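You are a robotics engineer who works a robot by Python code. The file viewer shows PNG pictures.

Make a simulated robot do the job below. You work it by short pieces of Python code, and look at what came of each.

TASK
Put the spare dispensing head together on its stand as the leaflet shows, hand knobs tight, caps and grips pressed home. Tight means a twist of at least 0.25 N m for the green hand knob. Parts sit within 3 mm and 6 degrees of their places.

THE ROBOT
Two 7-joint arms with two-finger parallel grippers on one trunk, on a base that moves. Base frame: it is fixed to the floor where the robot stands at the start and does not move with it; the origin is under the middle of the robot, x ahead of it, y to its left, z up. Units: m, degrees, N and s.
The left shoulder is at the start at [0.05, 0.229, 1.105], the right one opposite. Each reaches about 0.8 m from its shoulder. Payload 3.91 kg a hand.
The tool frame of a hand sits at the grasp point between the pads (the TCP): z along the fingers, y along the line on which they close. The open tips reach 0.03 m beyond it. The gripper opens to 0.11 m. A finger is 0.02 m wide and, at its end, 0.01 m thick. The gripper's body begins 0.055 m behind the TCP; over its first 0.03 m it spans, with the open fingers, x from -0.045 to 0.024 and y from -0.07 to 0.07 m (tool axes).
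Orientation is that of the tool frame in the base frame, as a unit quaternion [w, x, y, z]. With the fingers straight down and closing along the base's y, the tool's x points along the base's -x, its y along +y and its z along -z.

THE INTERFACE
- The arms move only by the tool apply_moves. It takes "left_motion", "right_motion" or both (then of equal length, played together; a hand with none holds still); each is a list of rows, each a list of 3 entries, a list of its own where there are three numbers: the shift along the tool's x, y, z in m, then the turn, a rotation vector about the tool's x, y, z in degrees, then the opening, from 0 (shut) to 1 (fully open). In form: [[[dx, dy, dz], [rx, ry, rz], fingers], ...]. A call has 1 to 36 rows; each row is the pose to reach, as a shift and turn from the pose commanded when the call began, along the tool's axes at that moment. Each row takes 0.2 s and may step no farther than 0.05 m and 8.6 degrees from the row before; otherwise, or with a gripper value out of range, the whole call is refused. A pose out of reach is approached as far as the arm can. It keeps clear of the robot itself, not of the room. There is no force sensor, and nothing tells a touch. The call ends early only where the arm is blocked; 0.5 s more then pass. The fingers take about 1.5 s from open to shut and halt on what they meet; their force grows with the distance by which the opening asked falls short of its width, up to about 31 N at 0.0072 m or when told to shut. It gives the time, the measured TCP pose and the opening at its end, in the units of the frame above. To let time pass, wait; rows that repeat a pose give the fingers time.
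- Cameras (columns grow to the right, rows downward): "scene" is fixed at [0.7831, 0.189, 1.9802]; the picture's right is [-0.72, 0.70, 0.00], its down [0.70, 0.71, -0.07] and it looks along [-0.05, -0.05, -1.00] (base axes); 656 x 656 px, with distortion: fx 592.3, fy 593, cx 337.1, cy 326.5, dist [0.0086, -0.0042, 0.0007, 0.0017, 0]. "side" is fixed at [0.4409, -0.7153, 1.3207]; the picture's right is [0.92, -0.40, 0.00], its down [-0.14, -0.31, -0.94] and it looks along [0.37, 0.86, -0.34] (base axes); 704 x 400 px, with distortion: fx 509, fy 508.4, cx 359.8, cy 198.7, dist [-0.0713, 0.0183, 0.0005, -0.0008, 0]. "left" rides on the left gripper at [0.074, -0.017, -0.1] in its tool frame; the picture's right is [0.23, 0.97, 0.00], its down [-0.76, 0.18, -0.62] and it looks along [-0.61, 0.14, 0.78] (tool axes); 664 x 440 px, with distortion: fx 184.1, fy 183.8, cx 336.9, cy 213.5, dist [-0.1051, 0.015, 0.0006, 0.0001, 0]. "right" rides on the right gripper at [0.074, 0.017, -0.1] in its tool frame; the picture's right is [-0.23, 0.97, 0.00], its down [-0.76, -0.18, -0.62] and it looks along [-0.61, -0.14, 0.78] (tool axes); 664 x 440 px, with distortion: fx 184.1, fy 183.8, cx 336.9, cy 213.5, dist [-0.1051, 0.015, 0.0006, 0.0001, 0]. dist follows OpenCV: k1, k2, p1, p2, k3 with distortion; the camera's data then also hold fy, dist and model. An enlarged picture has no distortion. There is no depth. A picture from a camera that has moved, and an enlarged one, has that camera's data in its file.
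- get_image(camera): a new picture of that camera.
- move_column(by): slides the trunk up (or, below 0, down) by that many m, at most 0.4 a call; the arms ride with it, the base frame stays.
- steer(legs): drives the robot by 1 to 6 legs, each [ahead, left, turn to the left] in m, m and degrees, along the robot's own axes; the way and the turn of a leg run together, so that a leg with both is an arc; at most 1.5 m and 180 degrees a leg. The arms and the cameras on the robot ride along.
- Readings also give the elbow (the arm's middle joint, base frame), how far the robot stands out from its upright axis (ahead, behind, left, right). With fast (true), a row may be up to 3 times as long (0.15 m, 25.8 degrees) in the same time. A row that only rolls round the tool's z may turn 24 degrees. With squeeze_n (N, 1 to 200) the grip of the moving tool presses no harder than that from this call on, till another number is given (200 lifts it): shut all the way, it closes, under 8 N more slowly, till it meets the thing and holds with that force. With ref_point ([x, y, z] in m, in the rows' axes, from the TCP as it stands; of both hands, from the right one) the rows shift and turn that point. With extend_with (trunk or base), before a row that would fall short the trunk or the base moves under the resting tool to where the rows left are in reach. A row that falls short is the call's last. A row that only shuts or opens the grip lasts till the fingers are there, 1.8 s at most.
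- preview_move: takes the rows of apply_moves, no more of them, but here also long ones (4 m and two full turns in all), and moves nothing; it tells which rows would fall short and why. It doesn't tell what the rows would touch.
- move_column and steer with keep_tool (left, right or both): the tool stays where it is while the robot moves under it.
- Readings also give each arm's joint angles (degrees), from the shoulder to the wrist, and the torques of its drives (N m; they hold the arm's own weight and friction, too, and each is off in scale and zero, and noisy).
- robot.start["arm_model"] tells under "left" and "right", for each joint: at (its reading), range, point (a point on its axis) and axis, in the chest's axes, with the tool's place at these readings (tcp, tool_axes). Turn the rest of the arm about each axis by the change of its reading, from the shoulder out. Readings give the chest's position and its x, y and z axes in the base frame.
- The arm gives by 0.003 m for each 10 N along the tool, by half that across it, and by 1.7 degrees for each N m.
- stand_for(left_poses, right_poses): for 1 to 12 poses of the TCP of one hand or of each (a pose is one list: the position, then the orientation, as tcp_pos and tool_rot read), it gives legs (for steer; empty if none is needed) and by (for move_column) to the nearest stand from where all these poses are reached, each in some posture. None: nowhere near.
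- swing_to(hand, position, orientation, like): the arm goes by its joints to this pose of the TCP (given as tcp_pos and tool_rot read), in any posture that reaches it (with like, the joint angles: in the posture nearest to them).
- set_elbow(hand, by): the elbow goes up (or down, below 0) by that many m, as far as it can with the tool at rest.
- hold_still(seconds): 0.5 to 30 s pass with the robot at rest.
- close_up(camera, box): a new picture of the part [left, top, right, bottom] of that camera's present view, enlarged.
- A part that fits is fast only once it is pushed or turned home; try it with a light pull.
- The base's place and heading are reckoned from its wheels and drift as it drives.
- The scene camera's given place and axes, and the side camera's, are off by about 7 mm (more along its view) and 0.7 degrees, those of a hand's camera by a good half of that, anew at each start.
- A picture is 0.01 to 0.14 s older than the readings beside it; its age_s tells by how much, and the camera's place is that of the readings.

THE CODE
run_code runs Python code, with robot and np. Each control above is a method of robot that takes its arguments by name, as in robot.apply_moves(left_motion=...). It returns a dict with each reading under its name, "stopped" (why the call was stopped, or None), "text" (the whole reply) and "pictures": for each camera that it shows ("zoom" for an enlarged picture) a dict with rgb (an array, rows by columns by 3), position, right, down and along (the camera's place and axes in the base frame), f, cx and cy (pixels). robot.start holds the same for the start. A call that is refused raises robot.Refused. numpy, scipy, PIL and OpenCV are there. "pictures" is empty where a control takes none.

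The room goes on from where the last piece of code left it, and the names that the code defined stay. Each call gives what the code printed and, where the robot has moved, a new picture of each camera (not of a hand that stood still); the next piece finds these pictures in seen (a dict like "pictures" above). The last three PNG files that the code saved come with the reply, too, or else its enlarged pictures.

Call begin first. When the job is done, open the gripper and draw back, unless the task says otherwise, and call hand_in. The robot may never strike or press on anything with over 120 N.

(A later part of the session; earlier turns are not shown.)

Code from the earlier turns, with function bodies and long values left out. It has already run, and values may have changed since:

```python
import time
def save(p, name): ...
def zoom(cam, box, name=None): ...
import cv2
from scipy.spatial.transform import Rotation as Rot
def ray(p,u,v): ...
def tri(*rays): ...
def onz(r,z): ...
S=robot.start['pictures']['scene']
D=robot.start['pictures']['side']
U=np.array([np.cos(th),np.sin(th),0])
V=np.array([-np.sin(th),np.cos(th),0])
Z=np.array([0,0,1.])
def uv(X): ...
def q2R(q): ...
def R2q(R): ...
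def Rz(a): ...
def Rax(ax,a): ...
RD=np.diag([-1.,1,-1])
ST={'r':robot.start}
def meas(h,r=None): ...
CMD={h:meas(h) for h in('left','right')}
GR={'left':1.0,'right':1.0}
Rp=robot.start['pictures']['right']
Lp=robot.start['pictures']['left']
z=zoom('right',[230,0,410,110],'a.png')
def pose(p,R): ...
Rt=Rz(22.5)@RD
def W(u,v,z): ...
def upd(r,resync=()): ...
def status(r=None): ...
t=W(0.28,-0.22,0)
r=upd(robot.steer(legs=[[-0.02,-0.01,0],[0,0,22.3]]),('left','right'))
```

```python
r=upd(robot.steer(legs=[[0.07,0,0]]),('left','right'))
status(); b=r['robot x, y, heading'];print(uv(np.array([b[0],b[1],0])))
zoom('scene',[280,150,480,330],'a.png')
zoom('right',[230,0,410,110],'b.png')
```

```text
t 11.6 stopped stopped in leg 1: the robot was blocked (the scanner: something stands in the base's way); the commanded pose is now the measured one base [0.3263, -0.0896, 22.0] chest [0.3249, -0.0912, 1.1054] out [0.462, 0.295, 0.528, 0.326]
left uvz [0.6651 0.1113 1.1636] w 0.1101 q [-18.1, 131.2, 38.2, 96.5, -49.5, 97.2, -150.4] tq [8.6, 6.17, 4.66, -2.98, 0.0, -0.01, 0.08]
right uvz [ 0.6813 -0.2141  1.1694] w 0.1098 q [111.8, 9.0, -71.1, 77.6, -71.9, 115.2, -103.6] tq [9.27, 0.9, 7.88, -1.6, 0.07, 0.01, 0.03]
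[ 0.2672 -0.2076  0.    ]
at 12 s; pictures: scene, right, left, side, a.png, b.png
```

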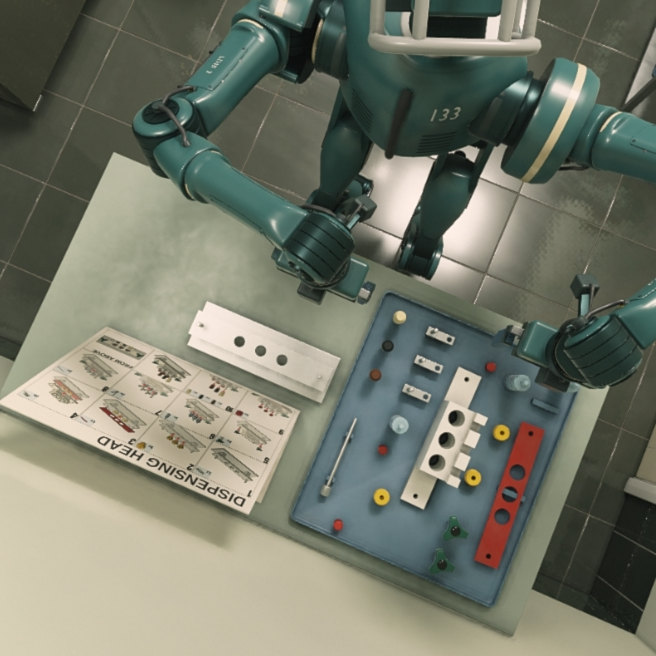

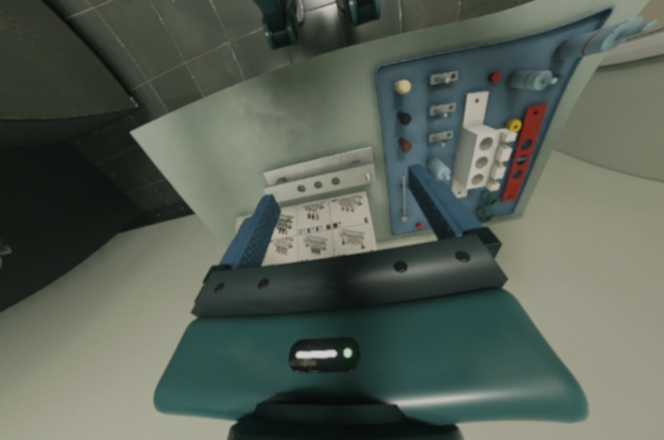

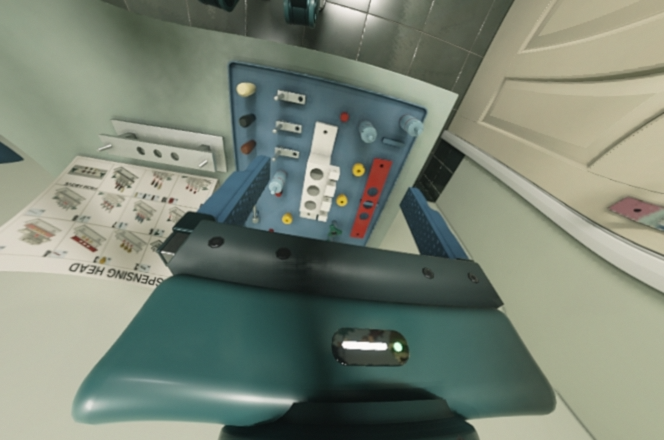

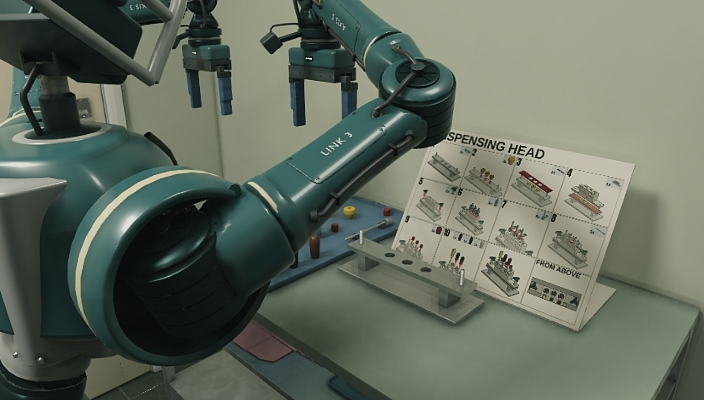

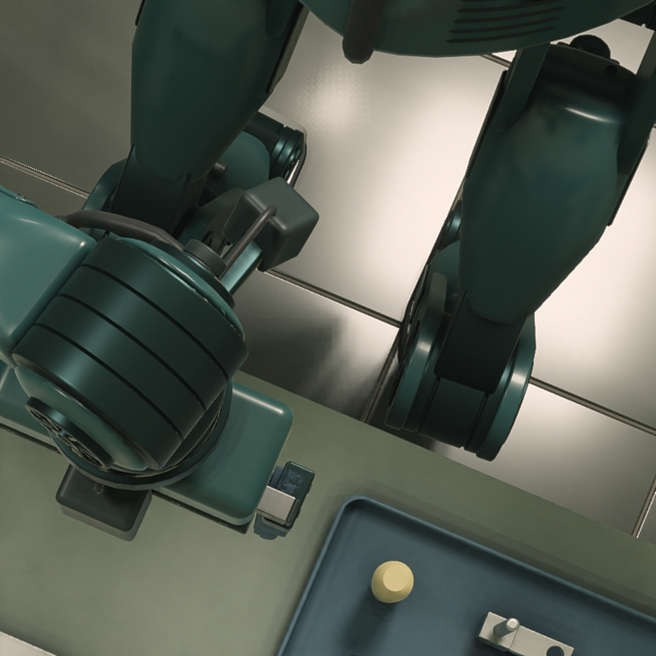

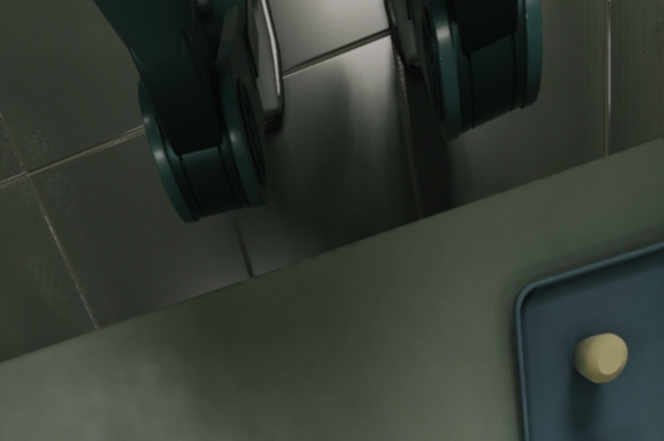

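```python
zs=zoom('scene',[280,150,480,330]); zr=zoom('right',[230,0,410,110])
for a,b in [((492,460),(535,105)),((392,428),(450,140))]:
    X,e=tri(ray(zs,*a),ray(zr,*b));print(uv(X),e,uv(X)-[0.2672,-0.2076,0])
AM=robot.start['arm_model']
def fk(h,q):
    m=AM[h];R=np.eye(3);t=np.zeros(3);pts=[];axs=[]
    for i in range(7):
        p=np.array(m['point'][i]);a=np.array(m['axis'][i])
        pts.append(R@p+t);axs.append(R@a)
        Ri=Rax(a,q[i]-m['at'][i]); t=R@(p-Ri@p)+t; R=R@Ri
    return R@np.array(m['tcp'])+t,R@np.array(m['tool_axes']).T,np.array(pts),np.array(axs)
def chest(r=None):
    r=r or ST['r'];return np.array(r['chest position']),np.array(r['chest axes']).T
c,Rc=chest()
for h in('left','right'):
    p,R,pts,_=fk(h,ST['r'][h+'_joint angles']);print(c+Rc@p,meas(h)[0],np.degrees(Rot.from_matrix((Rc@R).T@meas(h)[1]).as_rotvec()))
    p,R,pts,ax=fk(h,[0,0,0,0,0,0,0]);print('zero',p,R,pts,ax,sep='\n')
```

```text
[0.4464 0.0234 0.2527] [0.0023584473053165694, 0.0023584473053163994] [0.1792 0.231  0.2527]
[ 0.4238 -0.065   0.0899] [0.0018031196114566307, 0.0018031196114567701] [0.1566 0.1426 0.0899]
[0.5713 0.3553 1.1641] [0.5719 0.3574 1.1636] [-0.0046  0.0419  0.0876]
zero
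[ 0.0499  0.2289 -0.7999]
[[-1.     -0.0001 -0.    ]
 [-0.0001  1.      0.0001]
 [ 0.      0.0001 -1.    ]]
[[ 0.05    0.1646  0.    ]
 [ 0.05    0.229   0.    ]
 [ 0.05    0.229  -0.093 ]
 [ 0.07    0.229  -0.31  ]
 [ 0.0499  0.229  -0.4059]
 [ 0.05    0.2291 -0.6099]
 [ 0.0499  0.229  -0.6649]]
[[ 0.     -1.      0.    ]
 [ 1.      0.      0.    ]
 [-0.     -0.0001  1.    ]
 [ 0.     -1.     -0.0001]
 [-0.     -0.0001  1.    ]
 [ 0.0001 -1.     -0.0001]
 [ 0.     -0.0001  1.    ]]
[0.7119 0.0636 1.1697] [0.7114 0.0629 1.1694] [0.0103 0.0526 0.0991]
zero
[ 0.05  -0.229 -0.8  ]
[[-1.  0. -0.]
 [ 0.  1. -0.]
 [ 0. -0. -1.]]
[[ 0.05   -0.1646  0.    ]
 [ 0.05   -0.229   0.    ]
 [ 0.05   -0.229  -0.093 ]
 [ 0.07   -0.229  -0.31  ]
 [ 0.05   -0.229  -0.4059]
 [ 0.05   -0.229  -0.61  ]
 [ 0.05   -0.229  -0.665 ]]
[[ 0.     -1.      0.    ]
 [-1.      0.      0.    ]
 [ 0.      0.     -1.    ]
 [ 0.     -1.     -0.    ]
 [-0.0001 -0.     -1.    ]
 [ 0.     -1.      0.    ]
 [-0.     -0.     -1.    ]]
at 12 s; pictures: 033_zoom.png, 034_zoom.png
```

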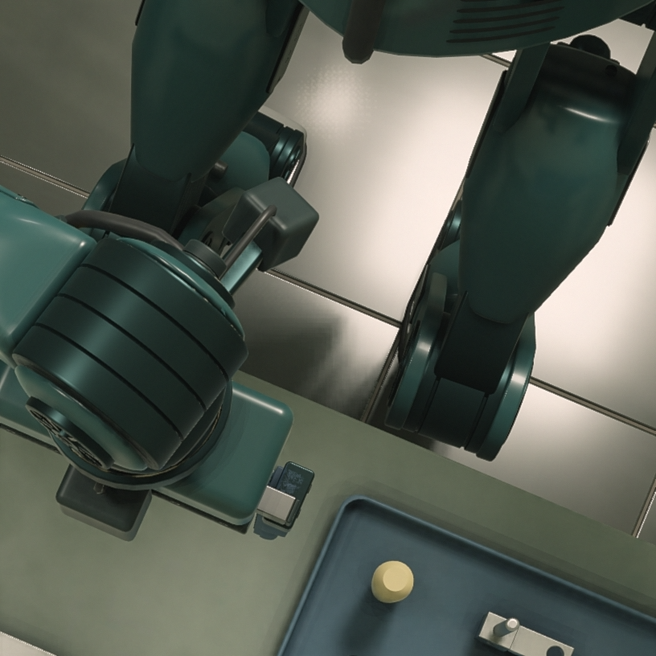

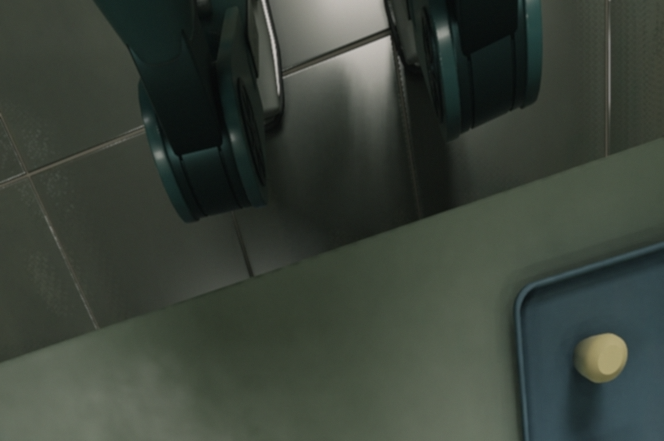

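```python
for px in [(153,290),(171,378),(137,236)]:
    o,d=ray(D,*px); t=(0.36-o@V)/(d@V); print(uv(o+t*d))
def base():
    b=ST['r']['robot x, y, heading'];return np.array([b[0],b[1],0]),b[2]
def leg_to(u,v):
    p,hd=base(); d=Rz(-hd)@(W(u,v,0)-p); return [float(d[0]),float(d[1]),0]
r=upd(robot.steer(legs=[leg_to(0.21,-0.16),[0,0,-49.5]]),('left','right'))
status(); print(uv(base()[0]))
```

```text
[0.5875 0.36   0.6454]
[0.5955 0.36   0.3559]
[0.5699 0.36   0.8058]
t 14.8 stopped None base [0.2563, -0.0693, -27.6] chest [0.254, -0.0693, 1.105] out [0.462, 0.295, 0.527, 0.327]
left uvz [ 0.7097 -0.2595  1.1633] w 0.1101 q [-18.1, 131.3, 38.2, 96.4, -49.5, 97.2, -150.5] tq [8.84, 5.51, 4.84, -2.99, -0.06, -0.04, 0.13]
right uvz [ 0.4749 -0.4817  1.1684] w 0.1098 q [111.8, 9.0, -71.1, 77.7, -71.8, 115.1, -103.6] tq [9.46, 0.36, 7.46, -2.02, 0.05, 0.06, 0.07]
[ 0.2103 -0.1621  0.    ]
at 15 s; pictures: scene, right, left, side
```

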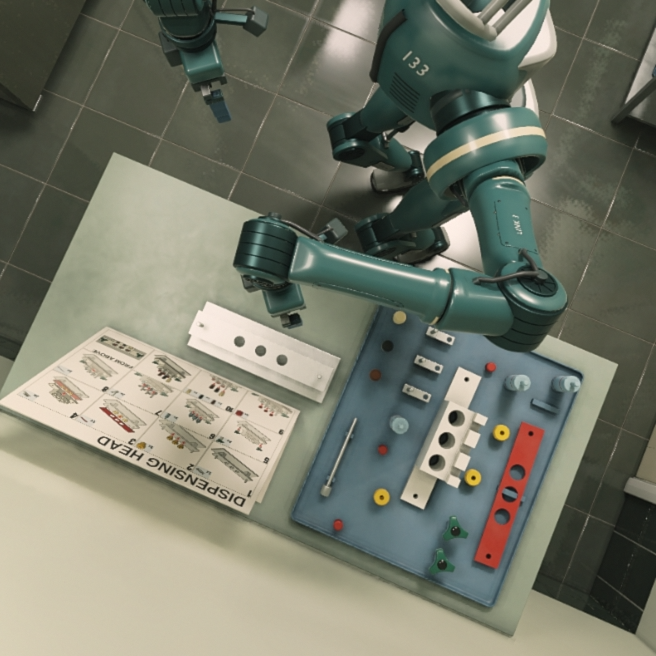

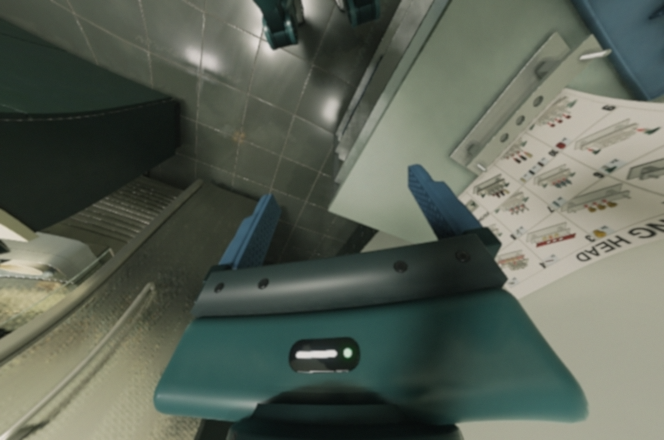

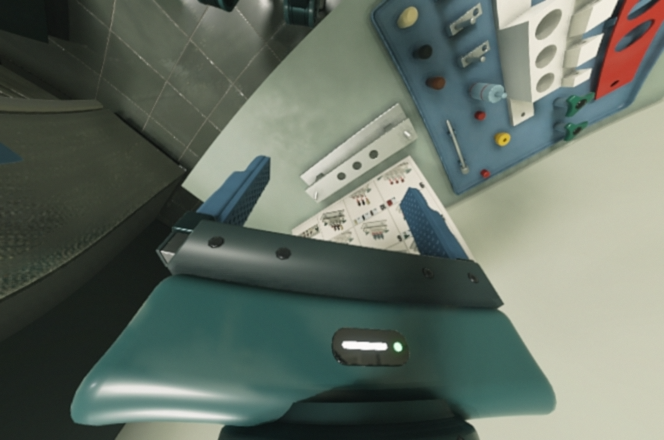

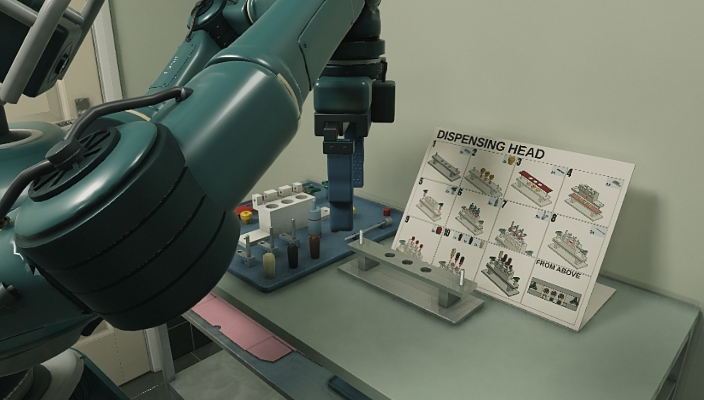

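```python
r=upd(robot.steer(legs=[leg_to(0.257,-0.16)]),('left','right'))
status(); print(uv(base()[0]))
c,Rc=chest(); print('shoulders',uv(c+Rc@[.05,.229,0]),uv(c+Rc@[.05,-.229,0]))
zoom('right',[270,0,450,110],'b.png')
```

```text
t 16.1 stopped None base [0.2991, -0.0503, -27.8] chest [0.2971, -0.0501, 1.1046] out [0.462, 0.295, 0.528, 0.326]
left uvz [ 0.7564 -0.2579  1.1639] w 0.1101 q [-18.1, 131.2, 38.2, 96.5, -49.5, 97.2, -150.4] tq [9.12, 6.44, 4.88, -3.12, -0.03, -0.01, 0.11]
right uvz [ 0.5198 -0.4806  1.17  ] w 0.1098 q [111.8, 9.0, -71.1, 77.6, -71.9, 115.2, -103.6] tq [8.97, 0.98, 7.4, -1.91, 0.08, 0.02, 0.05]
[ 0.2571 -0.1609  0.    ]
shoulders [ 0.4631 -0.0515  1.1045] [ 0.1117 -0.3452  1.1046]
at 16 s; pictures: scene, right, left, side, b.png
```

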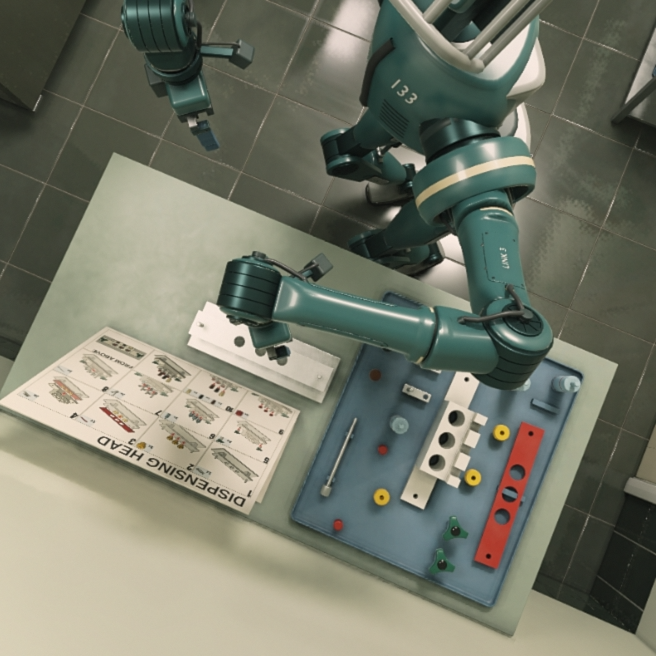

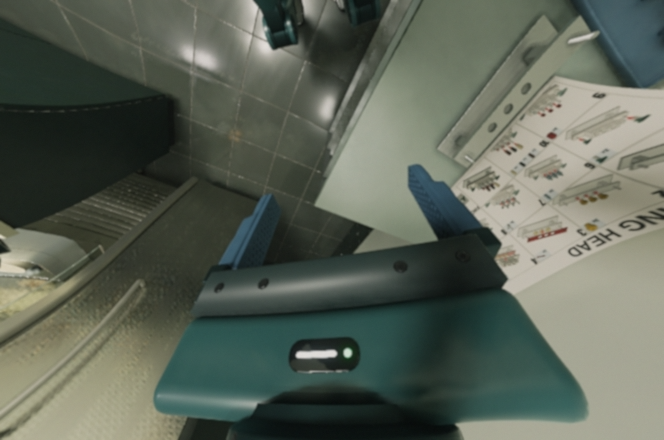

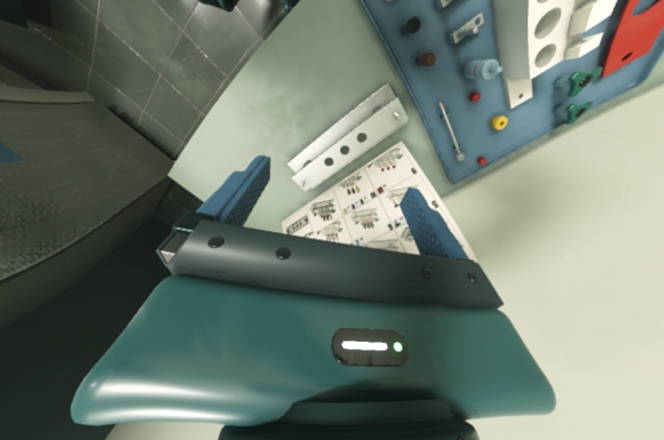

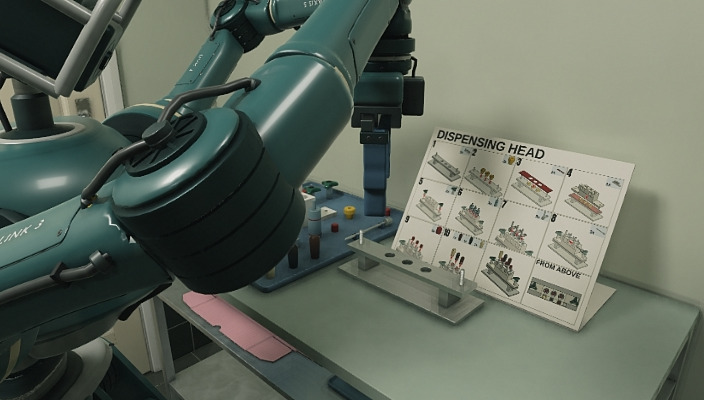

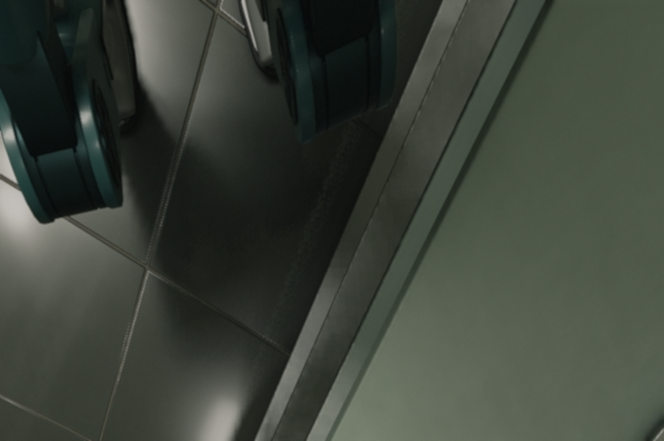

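```python
from scipy.optimize import least_squares
T0=Rz(22.5)   # table frame -> base frame
def tmeas(h,r=None):
    p,R=meas(h,r); return T0.T@p,T0.T@R
def RT(yaw,lean=0,ldir=0):
    # tool down, yaw in table frame; fingers leaned by 'lean' toward table direction ldir
    d=np.array([np.cos(np.radians(ldir)),np.sin(np.radians(ldir)),0])
    return Rax(np.cross([0,0,-1],d),lean)@Rz(yaw)@RD
def rv(R): return np.degrees(Rot.from_matrix(R).as_rotvec())
CMD={h:tmeas(h) for h in('left','right')}
def tchest():
    c,Rc=chest();return T0.T@c,T0.T@Rc
def ik(h,p,R,q0,w=0.002):
    c,Rc=tchest();pc=Rc.T@(np.array(p)-c);Rl=Rc.T@R
    rg=np.array(AM[h]['range'])
    def f(q):
        a,B,_,_=fk(h,q);return np.r_[(a-pc)*1000,rv(B.T@Rl)*5,w*(q-q0)]
    s=least_squares(f,np.clip(q0,rg[:,0]+2.1,rg[:,1]-2.1),bounds=(rg[:,0]+2,rg[:,1]-2))
    pts=fk(h,s.x)[2]
    return s.x,np.linalg.norm(s.fun[:6]),c+Rc@pts[3],c+Rc@pts[5]
def status(r=None,hs=('left',)):
    r=r or ST['r']
    if r['stopped']: print('STOPPED',r['stopped'])
    for h in hs:
        p,R=tmeas(h,r)
        print(h,'t',r['t'],'p',p,'err mm',np.round((p-CMD[h][0])*1e3,1),'deg',np.round(rv(R@CMD[h][1].T),2),'w',r[h+'_gripper_width'],'\n   q',r[h+'_joint angles'],'tq',r[h+'_joint torques'],'chz',r['chest position'][2],'elb',np.round(T0.T@r[h+'_elbow'],2))
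def rows_for(h,poses):
    p0,R0=CMD[h]
    return [[[float(a) for a in R0.T@(np.array(p)-p0)],[float(a) for a in rv(R0.T@R)],float(g)] for p,R,g in poses]
def interp(p0,R0,p,R,step=0.04,astep=8,n=None):
    p=np.array(p,float);a=rv(R0.T@R)
    roll=np.linalg.norm(a[:2])<1e-3 and np.linalg.norm(p-p0)<1e-6
    if n is None: n=int(max(1,np.ceil(np.linalg.norm(p-p0)/step-1e-9),np.ceil(np.linalg.norm(a)/astep-1e-9)))
    return [(p0+(p-p0)*i/n,R0@Rot.from_rotvec(np.radians(a)*i/n).as_matrix()) for i in range(1,n+1)]
def play(h,poses,**kw):
    i=0
    while i<len(poses):
        j=i+1
        while j<len(poses) and j-i<36 and np.linalg.norm(rv(CMD[h][1].T@poses[j][1]))<170: j+=1
        ch=poses[i:j]
        r=robot.apply_moves(**{h+'_motion':rows_for(h,ch)},**kw);ST['r']=r
        GR[h]=ch[-1][2]
        if r['stopped']:
            print('STOPPED:',r['stopped']);CMD[h]=tmeas(h);return r
        CMD[h]=(np.array(ch[-1][0],float),ch[-1][1]);i=j
    return r
def go(p=None,R=None,g=None,h='left',step=0.04,astep=8,n=None,**kw):
    p0,R0=CMD[h]
    if p is None:p=p0
    if R is None:R=R0
    if g is None:g=GR[h]
    return play(h,[(a,b,g) for a,b in interp(p0,R0,p,R,step,astep,n)],**kw)
def swing(h,p,R,like=None):
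    kw={} if like is None else {'like':[float(a) for a in like]}
    r=robot.swing_to(hand=h,position=[float(a) for a in T0@np.array(p)],orientation=R2q(T0@R),**kw);ST['r']=r
    CMD[h]=(np.array(p,float),R) if not r['stopped'] else tmeas(h)
    return r
for q0 in ([10,15,0,90,0,-90,0],[30,20,0,80,0,-100,0],[0,20,0,70,0,-70,0]):
    print(ik('right',[0.36,-0.56,0.72],RT(-50),np.array(q0,float)))
for P_,y in [([.82,-.27,.9],0),([.82,-.27,.9],90),([.82,-.27,.9],-90),([.98,.045,.86],0),([.88,.27,.85],0),([.66,0,.85],90),([.66,.27,.88],0),([1.065,0,.85],0)]:
  for q0 in ([80,40,0,60,0,-100,0],[-18,131,38,96,-50,97,-150],[60,60,-60,80,-60,80,-100],[60,60,60,80,60,-80,0]):
    q,e,el,wr=ik('left',P_,RT(y),np.array(q0,float));print(P_,y,np.round(q),round(e,2),np.round(el,2))
```

```text
(array([   9.6913,   14.6616,  -21.5894,  110.2592,   18.6279, -113.    ,   27.1405]), np.float64(0.00022602476750932898), array([ 0.1012, -0.444 ,  0.8103]), array([ 0.36, -0.56,  0.91]))
(array([   9.6913,   14.6616,  -21.5895,  110.2592,   18.628 , -113.    ,   27.1405]), np.float64(0.0001844529706866743), array([ 0.1012, -0.444 ,  0.8103]), array([ 0.36, -0.56,  0.91]))
(array([   9.6913,   14.6616,  -21.5894,  110.2592,   18.6279, -113.    ,   27.1405]), np.float64(0.00023188440275357134), array([ 0.1012, -0.444 ,  0.8103]), array([ 0.36, -0.56,  0.91]))
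[0.82, -0.27, 0.9] 0 [  43.   55.  -29.  101.   67. -113.   78.] 0.0 [ 0.74 -0.    0.98]
[0.82, -0.27, 0.9] 0 [ -44.  130.   22.  101.  -65.   59. -103.] 0.0 [ 0.74 -0.02  1.24]
[0.82, -0.27, 0.9] 0 [ 70.  67. -67. 101. -97.  96. -97.] 0.0 [0.76 0.02 1.06]
[0.82, -0.27, 0.9] 0 [  43.   55.  -29.  101.   67. -113.   78.] 0.0 [ 0.74 -0.    0.98]
[0.82, -0.27, 0.9] 90 [  62.  -21.   58.   98.  -66. -113.   76.] 17.03 [ 0.56 -0.32  0.98]
[0.82, -0.27, 0.9] 90 [-39. 145.   5. 101. -44.  46. -25.] 0.0 [ 0.71 -0.07  1.29]
[0.82, -0.27, 0.9] 90 [ 68.  66. -65. 101. -98.  96.  -8.] 0.0 [0.76 0.02 1.06]
[0.82, -0.27, 0.9] 90 [  43.   55.  -29.  101.   67. -113.  168.] 0.0 [ 0.74 -0.    0.98]
[0.82, -0.27, 0.9] -90 [  43.   55.  -29.  101.   67. -113.  -12.] 0.0 [ 0.74 -0.    0.98]
[0.82, -0.27, 0.9] -90 [ -64.  116.   54.  110.  -89.   75. -170.] 53.02 [0.76 0.01 1.16]
[0.82, -0.27, 0.9] -90 [ 114.   64. -123.  110.  -90.   77. -170.] 53.0 [0.76 0.01 1.15]
[0.82, -0.27, 0.9] -90 [  43.   55.  -29.  101.   67. -113.  -12.] 0.0 [ 0.74 -0.    0.98]
[0.98, 0.045, 0.86] 0 [  49.   33.   64.   68.  -35. -113.  -30.] 0.0 [ 0.73 -0.09  0.95]
[0.98, 0.045, 0.86] 0 [ -38.   83.   36.   68.  -94.   85. -156.] 0.0 [0.7  0.15 1.08]
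[0.98, 0.045, 0.86] 0 [  53.   94.  -67.   68.  -82.   78. -156.] 0.0 [0.7  0.15 1.11]
[0.98, 0.045, 0.86] 0 [  13.   56.   35.   68.   35. -113.    9.] 0.0 [0.7  0.08 0.95]
[0.88, 0.27, 0.85] 0 [  26.   50.   92.   67.  -30. -113.  -54.] 0.0 [0.71 0.05 0.94]
[0.88, 0.27, 0.85] 0 [ -64.   54.   75.   78. -110.   92. -170.] 47.48 [0.57 0.23 1.03]
[0.88, 0.27, 0.85] 0 [  88.  123. -102.   78.  -90.   76. -170.] 38.37 [0.57 0.24 1.11]
[0.88, 0.27, 0.85] 0 [ -21.   52.   82.   67.   30. -113.  -21.] 0.0 [0.62 0.16 0.94]
[0.66, 0, 0.85] 90 [  56.   -9.   91.  142.  -65. -113.   11.] 19.6 [ 0.61 -0.27  0.93]
[0.66, 0, 0.85] 90 [ -60.   37.   61.  142. -110.  103.  -36.] 19.62 [0.49 0.23 0.98]
[0.66, 0, 0.85] 90 [-17. 145. -59. 142. -44.   2. -61.] 19.57 [0.66 0.01 1.33]
[0.66, 0, 0.85] 90 [ -49.   32.   58.  142.   65. -113.  139.] 19.52 [0.48 0.21 0.93]
[0.66, 0.27, 0.88] 0 [  45.   47.  111.  111.  -67. -113. -109.] 0.0 [0.73 0.   0.96]
[0.66, 0.27, 0.88] 0 [ -32.  129. -106.  111. -114.  -50. -108.] 0.0 [0.72 0.04 1.26]
[0.66, 0.27, 0.88] 0 [  41.  145. -109.  116.  -72.   35. -170.] 54.85 [0.51 0.2  1.28]
[0.66, 0.27, 0.88] 0 [ -60.   17.   96.  111.   67. -113.   -8.] 0.0 [0.39 0.21 0.96]
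[1.065, 0, 0.85] 0 [ 63.  53.  13.  20.   9. -94.  -3.] 0.0 [ 0.77 -0.02  1.04]
[1.065, 0, 0.85] 0 [ -64.  114.   15.   42.  -42.   66. -170.] 20.47 [0.76 0.03 1.15]
[1.065, 0, 0.85] 0 [  75.   68.  -79.   28.  -90.   83. -170.] 5.6 [0.76 0.03 1.07]
[1.065, 0, 0.85] 0 [ 63.  54.   9.  20.  13. -94.  -3.] 0.0 [ 0.77 -0.02  1.04]
at 16 s; pictures: none, as the robot has not moved
```

```python
r=robot.move_column(by=0.07);ST['r']=r
CMD={h:tmeas(h) for h in('left','right')}
go([0.40,-0.56,1.10],h='right');status(hs=('right',))
go([0.34,-0.58,0.80],h='right');status(hs=('right',))
try:
    r=robot.set_elbow(hand='right',by=-0.15);ST['r']=r
except robot.Refused as e: print(e)
status(hs=('right','left'))
```

```text
right t 19.2 p [ 0.3973 -0.5608  1.1011] err mm [-2.7 -0.8  1.1] deg [ 0.02 -0.16  0.11] w 0.1098 
   q [108.6, 42.0, -90.3, 111.5, -72.6, 96.0, -109.6] tq [7.75, -1.23, 8.15, -2.4, -0.02, 0.16, 0.01] chz 1.1751 elb [ 0.11 -0.65  1.25]
right t 21.3 p [ 0.3388 -0.5777  0.8002] err mm [-1.2  2.3  0.2] deg [0.16 0.02 0.11] w 0.1098 
   q [77.0, 48.6, -111.4, 111.5, -111.0, 65.1, -110.7] tq [7.76, 1.1, 7.11, 1.65, -0.01, -0.02, 0.07] chz 1.1783 elb [ 0.08 -0.65  1.12]
right t 23.1 p [ 0.3389 -0.5773  0.8005] err mm [-1.1  2.7  0.5] deg [ 0.09 -0.07 -0.  ] w 0.1098 
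   q [30.9, 44.2, -53.3, 112.0, -129.5, 94.1, -127.2] tq [6.63, 2.94, 6.27, 3.55, -0.03, -0.09, 0.07] chz 1.1764 elb [ 0.04 -0.58  0.98]
left t 23.1 p [ 0.7559 -0.2577  1.2335] err mm [-0.3  1.2  0.6] deg [-0.07 -0.09  0.  ] w 0.1101 
   q [-18.0, 131.2, 38.1, 96.6, -49.5, 97.1, -150.5] tq [8.36, 5.82, 4.67, -2.78, -0.09, -0.09, 0.17] chz 1.1764 elb [0.69 0.03 1.37]
at 23 s; pictures: scene, right, left, side
```

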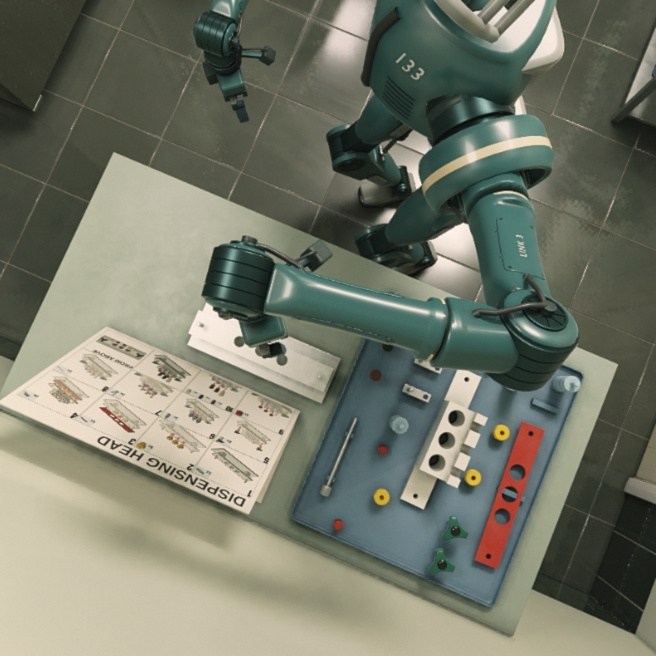

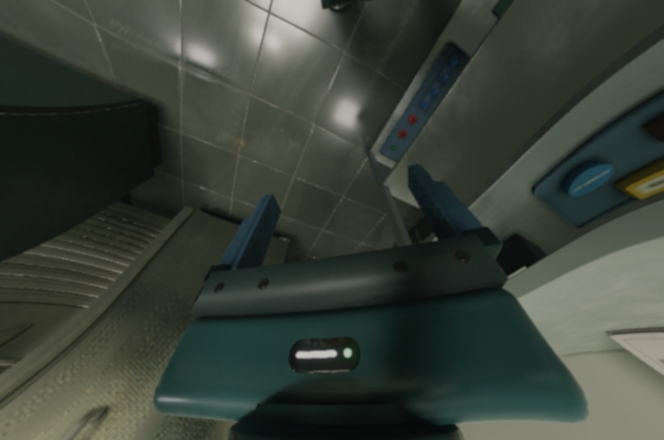

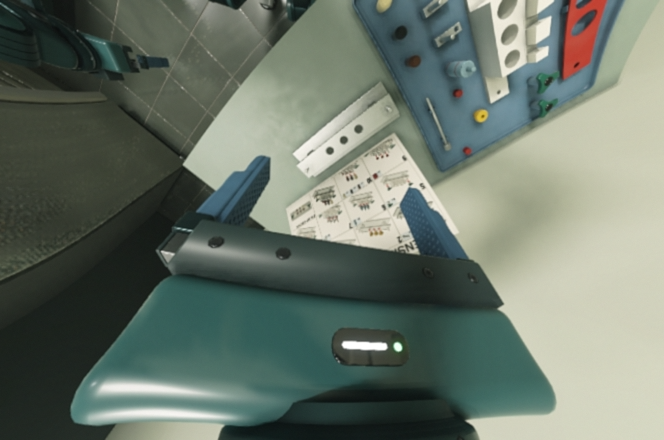

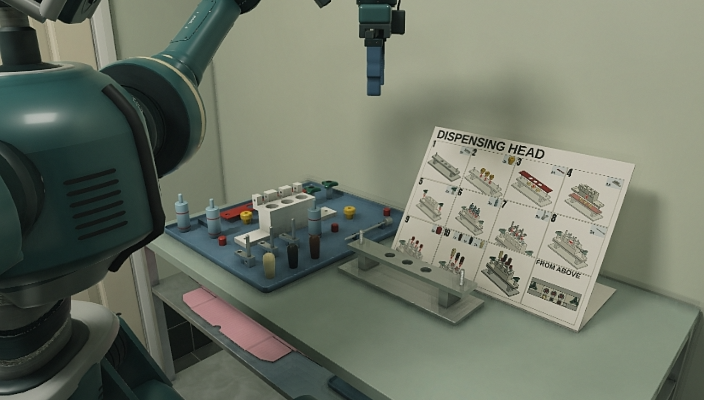

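```python
from scipy import ndimage as ndi
def picpose(p): return T0.T@np.array(p['position'],float), T0.T@np.array([p['right'],p['down'],p['along']],float).T
def ortho(R):
    a,_,b=np.linalg.svd(R);return a@b
FIX={k:(picpose(robot.start['pictures'][k])[0],ortho(picpose(robot.start['pictures'][k])[1])) for k in('scene','side')}
FIX0=dict(FIX)
MNT={}
for h in('left','right'):
    o,Rc_=picpose(robot.start['pictures'][h]);p,R=tmeas(h,robot.start);MNT[h]=(R.T@(o-p),ortho(R.T@Rc_));print(MNT[h])
MNT0=dict(MNT)
INTR={k:{a:robot.start['pictures'][k][a] for a in('f','fy','cx','cy','dist')} for k in robot.start['pictures']}
SIZE={k:robot.start['pictures'][k]['rgb'].shape[1::-1] for k in robot.start['pictures']}
def campose(cam,tool=None):
    if cam in FIX: return FIX[cam]
    p,R=tool if tool is not None else tmeas(cam);return p+R@MNT[cam][0],R@MNT[cam][1]
def rawproj(cam,X,tool=None):
    o,R=campose(cam,tool);Y=(np.atleast_2d(X)-o)@R;I=INTR[cam]
    x=Y[:,0]/Y[:,2];y=Y[:,1]/Y[:,2];r2=x*x+y*y;k1,k2,p1,p2,_=I['dist']
    s=1+k1*r2+k2*r2*r2
    return np.c_[(x*s+2*p1*x*y+p2*(r2+2*x*x))*I['f']+I['cx'],(y*s+p1*(r2+2*y*y)+2*p2*x*y)*I['fy']+I['cy']],Y[:,2]
class View:
    def __init__(s,cam,p,tool=None):
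        s.cam=cam;s.img=p['rgb'];s.f=p['f'];s.cx=p['cx'];s.cy=p['cy'];s.tool=tool
    def pose(s): return campose(s.cam,s.tool)
    def proj(s,X):
        o,R=s.pose();Y=(np.asarray(X,float)-o)@R
        return np.stack([Y[...,0]/Y[...,2]*s.f+s.cx,Y[...,1]/Y[...,2]*s.f+s.cy],-1)
    def nrm(s,u,v): return np.array([(u-s.cx)/s.f,(v-s.cy)/s.f,1.])
    def ray(s,u,v):
        o,R=s.pose();d=R@s.nrm(u,v);return o,d/np.linalg.norm(d)
    def onz(s,u,v,z): return onz(s.ray(u,v),z)
    def sample(s,X):
        P=s.proj(X).astype(np.float32);sh=P.shape[:-1]
        P=P.reshape(-1,sh[-1],2)
        return cv2.remap(s.img.astype(np.float32),P[...,0],P[...,1],cv2.INTER_LINEAR,borderMode=cv2.BORDER_REPLICATE).reshape(*sh,3)
def vbox(cam,box,tool=None):
    p=robot.close_up(camera=cam,box=[int(round(b)) for b in box])['pictures']['zoom']
    if cam not in FIX and tool is None: tool=tmeas(cam)
    return View(cam,p,tool)
def look(cam,X,mag=6,tool=None):
    (c,),(d,)=rawproj(cam,X,tool);w,h=SIZE[cam];bw,bh=w/mag,h/mag
    if d<=0 or not(0<c[0]<w and 0<c[1]<h): return None
    x0=np.clip(c[0]-bw/2,0,w-bw);y0=np.clip(c[1]-bh/2,0,h-bh)
    return vbox(cam,[x0,y0,x0+bw,y0+bh],tool)
def circ(C,r,n=90,e1=(1,0,0),e2=(0,1,0)):
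    a=np.linspace(0,2*np.pi,n,endpoint=False);return np.array(C)+r*(np.outer(np.cos(a),e1)+np.outer(np.sin(a),e2))
def fitc(v,C,r,search=0.003,win=0.0012,e1=(1,0,0),e2=(0,1,0),arc=None,fixr=False):
    C=np.array(C,float);e1=np.array(e1,float);e2=np.array(e2,float)
    a=np.linspace(0,2*np.pi,120,endpoint=False) if arc is None else np.radians(np.linspace(arc[0],arc[1],90))
    if search>0:
        px=0.0002;n=int((r+search+0.002)/px);g=np.arange(-n,n+1)*px
        im=np.log(ndi.gaussian_filter(v.sample(C+g[None,:,None]*e1+g[:,None,None]*e2),(1.5,1.5,0))+25)
        gy,gx=np.gradient(im,axis=(0,1));m=int(search/px);sc=np.zeros((2*m+1,2*m+1))
        for t in a[::2]:
            G=np.linalg.norm(gx*np.cos(t)+gy*np.sin(t),axis=2);G=np.minimum(G,0.06)
            i=n+int(round(r*np.sin(t)/px));j=n+int(round(r*np.cos(t)/px));sc+=G[i-m:i+m+1,j-m:j+m+1]
        i,j=np.unravel_index(np.argmax(ndi.gaussian_filter(sc,1)),sc.shape);C=C+(j-m)*px*e1+(i-m)*px*e2
    for it in range(3):
        w_=win if it==0 else win*0.6
        rr=r+np.linspace(-w_,w_,41);dirs=np.outer(np.cos(a),e1)+np.outer(np.sin(a),e2)
        im=v.sample(C+rr[None,:,None]*dirs[:,None,:])
        G=np.linalg.norm(ndi.gaussian_filter1d(ndi.gaussian_filter1d(im,0.7,axis=0),0.00012/(rr[1]-rr[0]),axis=1,order=1,mode='nearest'),axis=2)
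        k=np.clip(G.argmax(1),1,39);ii=np.arange(len(a));y0,y1,y2=G[ii,k-1],G[ii,k],G[ii,k+1]
        re=rr[k]+(rr[1]-rr[0])*np.clip(0.5*(y0-y2)/(y0-2*y1+y2-1e-9),-1,1)
        wt=np.minimum(y1/np.median(y1),1)
        s=least_squares(lambda x:wt*(re-r-(0 if fixr else x[2])-x[0]*np.cos(a)-x[1]*np.sin(a))*1e3,[0,0,0],loss='cauchy',f_scale=0.12,x_scale=1e-3)
        C=C+s.x[0]*e1+s.x[1]*e2;r=r+(0 if fixr else s.x[2])
    return C,r,float(np.mean(np.abs(s.fun)<0.2))
def draw(v,curves=(),pts=(),img=None):
    im=v.img.copy() if img is None else img
    for c in curves:
        P=v.proj(c)
        for q in P: cv2.circle(im,(int(round(q[0]*16)),int(round(q[1]*16))),10,(255,0,255),-1,cv2.LINE_AA,4)
    for X in pts:
        q=v.proj(X);cv2.drawMarker(im,(int(round(q[0])),int(round(q[1]))),(0,255,255),cv2.MARKER_CROSS,9,1)
    return im
def tile(v,C,r,txt='',n=150):
    im=draw(v,[circ(C,r,24)],[C]);P=v.proj(circ(C,r*1.3+0.002));c=v.proj(C);s=np.abs(P-c).max()
    M=np.array([[n/2/s,0,n/2-c[0]*n/2/s],[0,n/2/s,n/2-c[1]*n/2/s]])
    t=cv2.warpAffine(im,M,(n,n),flags=cv2.INTER_AREA);cv2.putText(t,txt,(2,11),0,0.38,(255,255,0),1);return t
def mosaic(ts,cols,name):
    ts=list(ts)+[ts[0]*0]*((-len(ts))%cols);save(np.vstack([np.hstack(ts[i:i+cols]) for i in range(0,len(ts),cols)]),name)
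CMD={h:tmeas(h) for h in('left','right')}
go([0.70,0.0,1.2],RT(0));go([0.62,0.40,1.2],RT(90));status()
```

```text
(array([ 0.0732, -0.0153, -0.0996]), array([[ 0.2261, -0.7606, -0.6086],
       [ 0.9741,  0.1764,  0.1414],
       [-0.0002, -0.6248,  0.7808]]))
(array([ 0.0727,  0.017 , -0.0999]), array([[-0.2281, -0.7625, -0.6054],
       [ 0.9736, -0.1788, -0.1416],
       [-0.0002, -0.6217,  0.7832]]))
left t 26.3 p [0.6775 0.1113 1.2008] err mm [  57.5 -288.7    0.8] deg [ -0.13  -0.23 -64.45] w 0.1101 
   q [75.1, 147.1, -43.8, 118.9, -57.9, 114.8, -119.9] tq [-4.8, 2.16, 4.89, -1.93, -0.08, -0.04, 0.11] chz 1.1766 elb [0.44 0.25 1.26]
at 26 s; pictures: scene, left, side
```

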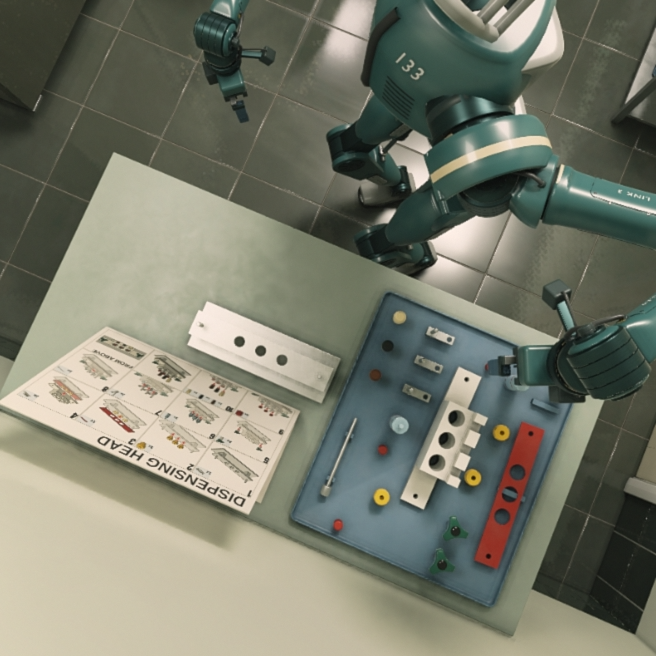

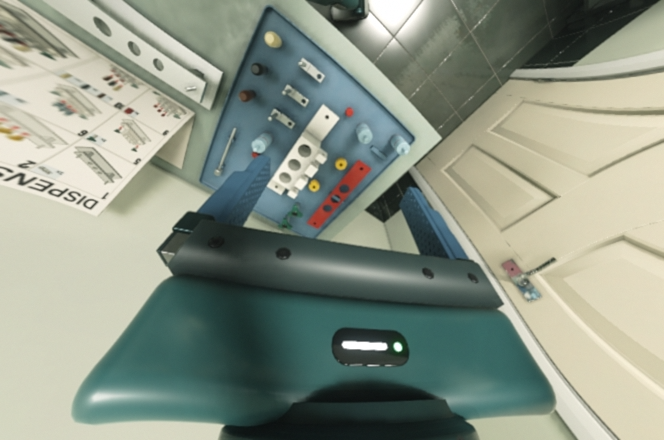

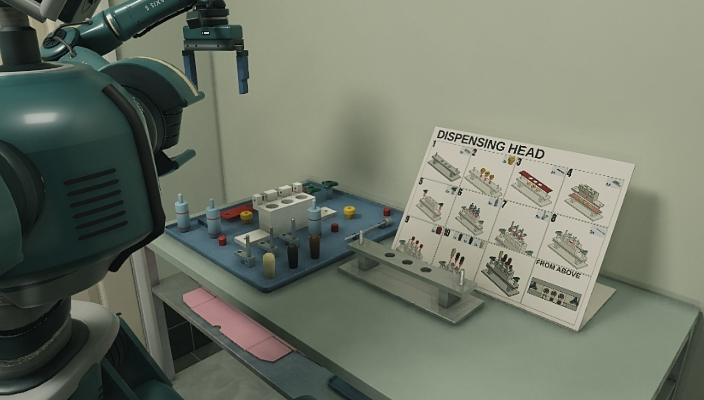

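```python
print(ST['r']['text']); print([k for k in ST['r']])
t0=time.time()
VS={}
VS['stand']=vbox('scene',[180,290,350,410]);VS['standL']=vbox('scene',[240,310,349,419]);VS['standR']=vbox('scene',[180,280,289,389])
for i,(x,y) in enumerate([(355,300),(430,340),(480,340),(400,400),(470,400),(310,440),(350,400),(410,480),(460,480)]):
    VS[i]=vbox('scene',[x,y,x+110,y+110])
VD={}
for i,(x,y) in enumerate([(160,180),(220,180),(220,220),(290,170),(330,215),(390,245)]):
    VD[i]=vbox('side',[x,y,x+117,y+67])
print(time.time()-t0)
save(VD[4].img,'a.png');save(VD[5].img,'b.png');save(VD[1].img,'c.png')
```

```text
t: 26.3
left_tcp_pos: [0.5833, 0.3621, 1.2008]
left_tool_rot: [0.001, -0.407, 0.913, -0.002]
left_gripper_width: 0.1101
left_joint angles: [75.1, 147.1, -43.8, 118.9, -57.9, 114.8, -119.9]
left_joint torques: [-4.8, 2.16, 4.89, -1.93, -0.08, -0.04, 0.11]
left_elbow: [0.3163, 0.398, 1.2559]
left hand out of reach, approached as far as the arm can: row 4 (row 4: joint 2, 6 at its end (1 is at the shoulder); short by 0.02 m and 4.0 degrees)
right_tcp_pos: [0.5342, -0.4038, 0.8004]
right_tool_rot: [0.0, 0.239, 0.971, -0.001]
right_gripper_width: 0.1098
right_joint angles: [30.4, 43.8, -52.5, 112.0, -129.9, 94.5, -127.5]
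right_joint torques: [6.66, 2.52, 6.39, 3.8, 0.06, -0.01, 0.02]
right_elbow: [0.2561, -0.5161, 0.9771]
left joints allow a turn about the tool's z of: [50.0, -290.0]
trunk travel left (down, up): [-0.395, 0.108]
robot x, y, heading: [0.2994, -0.0503, -27.8]
stands out: [0.422, 0.295, 0.545, 0.504]
chest position: [0.2975, -0.0491, 1.1766]
chest axes: [[0.8861, -0.4635, -0.0001], [0.4635, 0.8861, 0.0001], [0.0, -0.0002, 1.0]]
['stopped', 'text', 't', 'left_tcp_pos', 'left_tool_rot', 'left_gripper_width', 'left_joint angles', 'left_joint torques', 'left_elbow', 'left hand out of reach, approached as far as the arm can', 'right_tcp_pos', 'right_tool_rot', 'right_gripper_width', 'right_joint angles', 'right_joint torques', 'right_elbow', "left joints allow a turn about the tool's z of", 'trunk travel left (down, up)', 'robot x, y, heading', 'stands out', 'chest position', 'chest axes', 'pictures']
15.981653690338135
at 26 s; pictures: a.png, b.png, c.png
```

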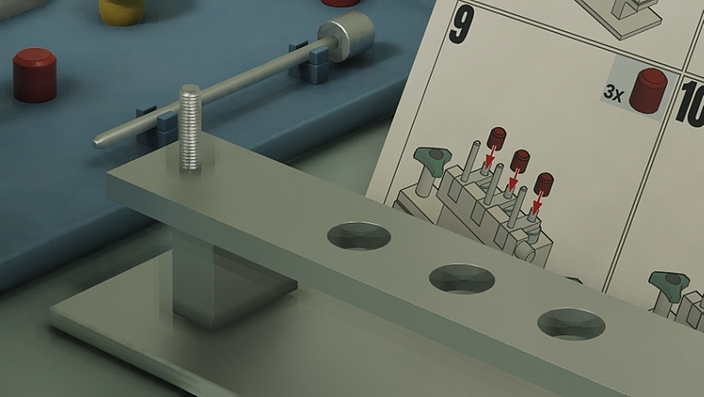

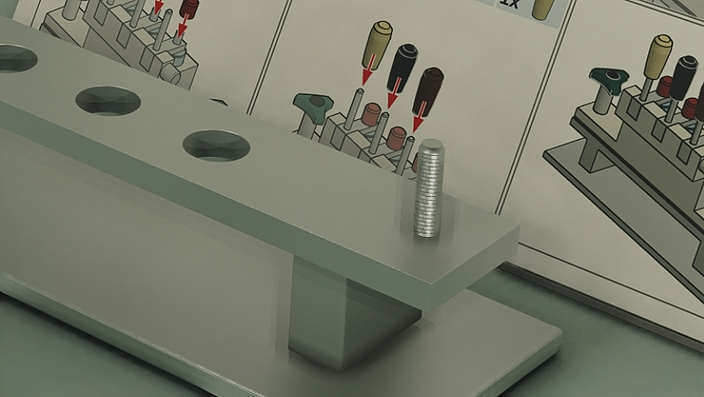

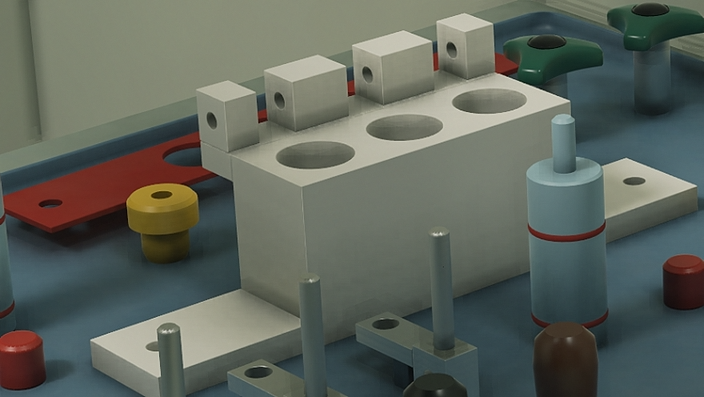

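```python
class Short(Exception): pass
def play(h,poses,check=True,**kw):
    i=0
    while i<len(poses):
        j=i+1
        while j<len(poses) and j-i<36 and np.linalg.norm(rv(CMD[h][1].T@poses[j][1]))<170: j+=1
        ch=poses[i:j];rows={h+'_motion':rows_for(h,ch)}
        if check:
            pv=robot.preview_move(**rows);ST['pv']=pv
            if 'short' in pv['text'] and 'no row' not in pv['text'].lower(): raise Short(pv['text'])
        r=robot.apply_moves(**rows,**kw);ST['r']=r
        GR[h]=ch[-1][2]
        sh=[k+': '+str(r[k]) for k in r if 'out of reach' in k]
        if r['stopped'] or sh:
            print('STOPPED:',r['stopped'],sh);CMD[h]=tmeas(h)
            if sh: raise Short(sh)
            return r
        CMD[h]=(np.array(ch[-1][0],float),ch[-1][1]);i=j
    return r
def qnow(h='left'): return np.array(ST['r'][h+'_joint angles'])
q,e,el,wr=ik('left',[0.82,0.08,1.08],RT(60),np.array([40,110,-50,90,-70,80,-90.]));print(q,e,el)
swing('left',[0.82,0.08,1.08],RT(60),like=q);status()
print(robot.preview_move(left_motion=[[[0,0,0.02],[0,0,0],1]])['text'])
print(robot.preview_move(left_motion=[[[0,0,0.9],[0,0,0],1]])['text'])
```

```text
[ 49.8214 132.9131 -60.3731 108.0781 -65.5861  80.347  -89.7837] 4.540105728514653e-05 [0.554  0.2138 1.3121]
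left t 27.8 p [0.8197 0.0809 1.0807] err mm [-0.3  0.9  0.7] deg [ 0.03  0.25 -0.2 ] w 0.1101 
   q [49.9, 132.7, -60.1, 107.6, -65.5, 81.0, -90.1] tq [-0.01, 8.0, 5.37, -1.97, -0.12, -0.16, 0.07] chz 1.1762 elb [0.55 0.21 1.31]
every row is in reach
left hand would fall short: row 1 (row 1: the arm is stretched; short by 0.327 m and 0.0 degrees; the last pose is in reach with the trunk moved by -0.35 m; with extend_with the robot looks for a place from which the rows are in reach)
at 28 s; pictures: scene, left, side
```

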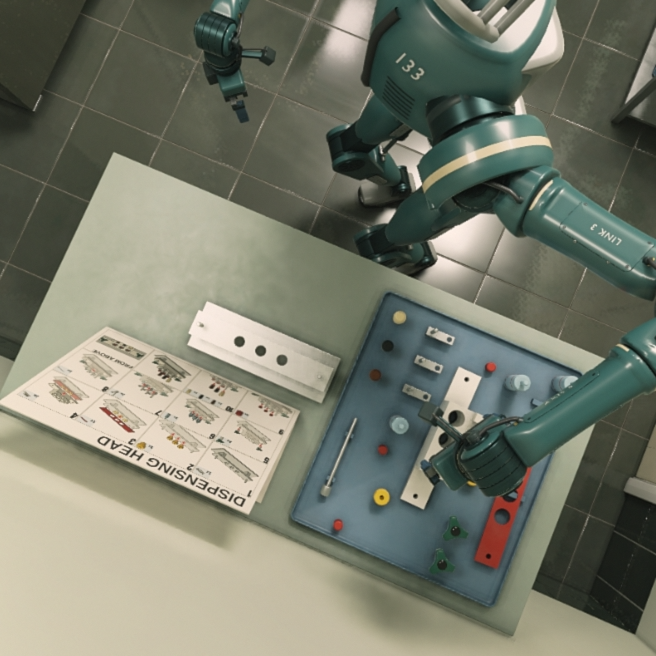

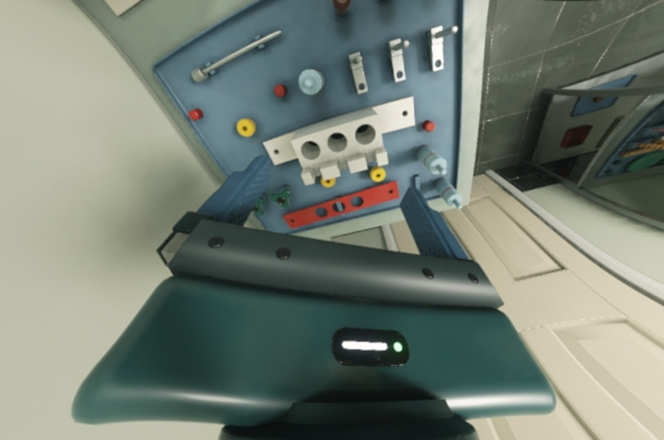

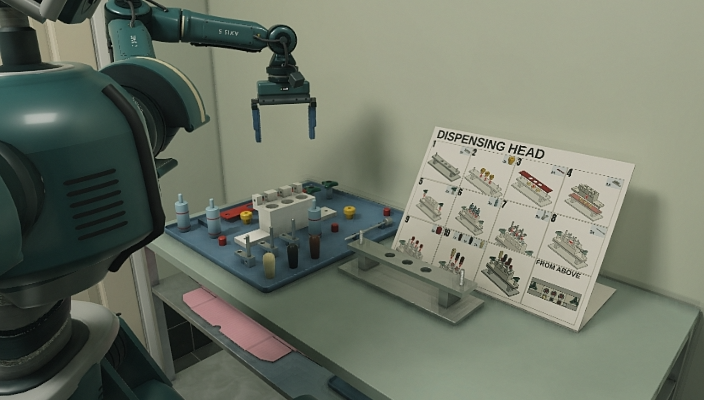

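```python
CAL=[]
def grab(tag=''):
    tool=tmeas('left')
    vs=[vbox('left',b,tool) for b in([130,20,350,166],[300,20,520,166],[230,95,450,241])]
    CAL.append(dict(tool=tool,cmd=CMD['left'],views=vs,tag=tag,q=qnow()))
    p,R=tool;print(tag,np.round((p-CMD['left'][0])*1e3,1),np.round(rv(R@CMD['left'][1].T),2),qnow(),ST['r']['chest position'])
plan=[([0.84,0.10,1.02],RT(60)),([0.80,0.06,1.02],RT(110)),([0.82,0.08,1.02],RT(170)),([0.85,0.10,1.02],RT(220)),([0.83,0.12,1.03],RT(130,20,0)),([0.86,0.05,1.03],RT(90,20,90)),([0.88,0.10,1.03],RT(20)),([0.76,0.05,1.0],RT(40,15,180))]
for i,(p,R) in enumerate(plan):
    try:
        go(p,R);grab('t%d'%i)
    except Short as e: print(i,e)
```

```text
t0 [-1.7 -2.5  0.2] [ 0.07  0.15 -0.37] [ 50.3 128.2 -70.1 104.3 -69.6  72.5 -93. ] [0.2973, -0.0491, 1.1762]
t1 [ 0.1 -0.6  1. ] [-0.24 -0.08  0.21] [ 42.  133.8 -66.1 116.1 -66.1  64.7 -35.9] [0.2974, -0.049, 1.1762]
t2 [ 0.7 -0.6  0.6] [0.   0.   0.02] [ 31.9 135.  -65.5 109.8 -57.9  59.3  14.9] [0.2975, -0.049, 1.1764]
t3 [ 1.  -1.6 -1.1] [-0.23 -0.03  0.02] [ 20.6 134.6 -64.7 101.2 -47.   55.1  53.9] [0.2975, -0.049, 1.1764]
t4 [0.3 0.7 0.2] [0.16 0.17 0.05] [ 43.8 143.5 -76.4 117.8 -74.1  42.3 -21.2] [0.2976, -0.049, 1.1762]
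t5 [-0.6  1.9 -0.7] [-0.29  0.14  0.05] [ 18.8 124.4 -44.4 105.5 -76.6  77.  -44.9] [0.2976, -0.0489, 1.1762]
t6 [ 0.6 -0.4  0.3] [-0.24 -0.34 -0.3 ] [  43.2  123.4  -64.    93.7  -66.4   73.8 -137.2] [0.2974, -0.049, 1.1762]
t7 [1.2 0.2 0.7] [0.14 0.02 0.08] [  38.8  129.7  -66.6  114.9  -59.1   73.5 -107.2] [0.2976, -0.0489, 1.1762]
at 43 s; pictures: scene, left, side, 107_zoom.png, 108_zoom.png, 109_zoom.png
```

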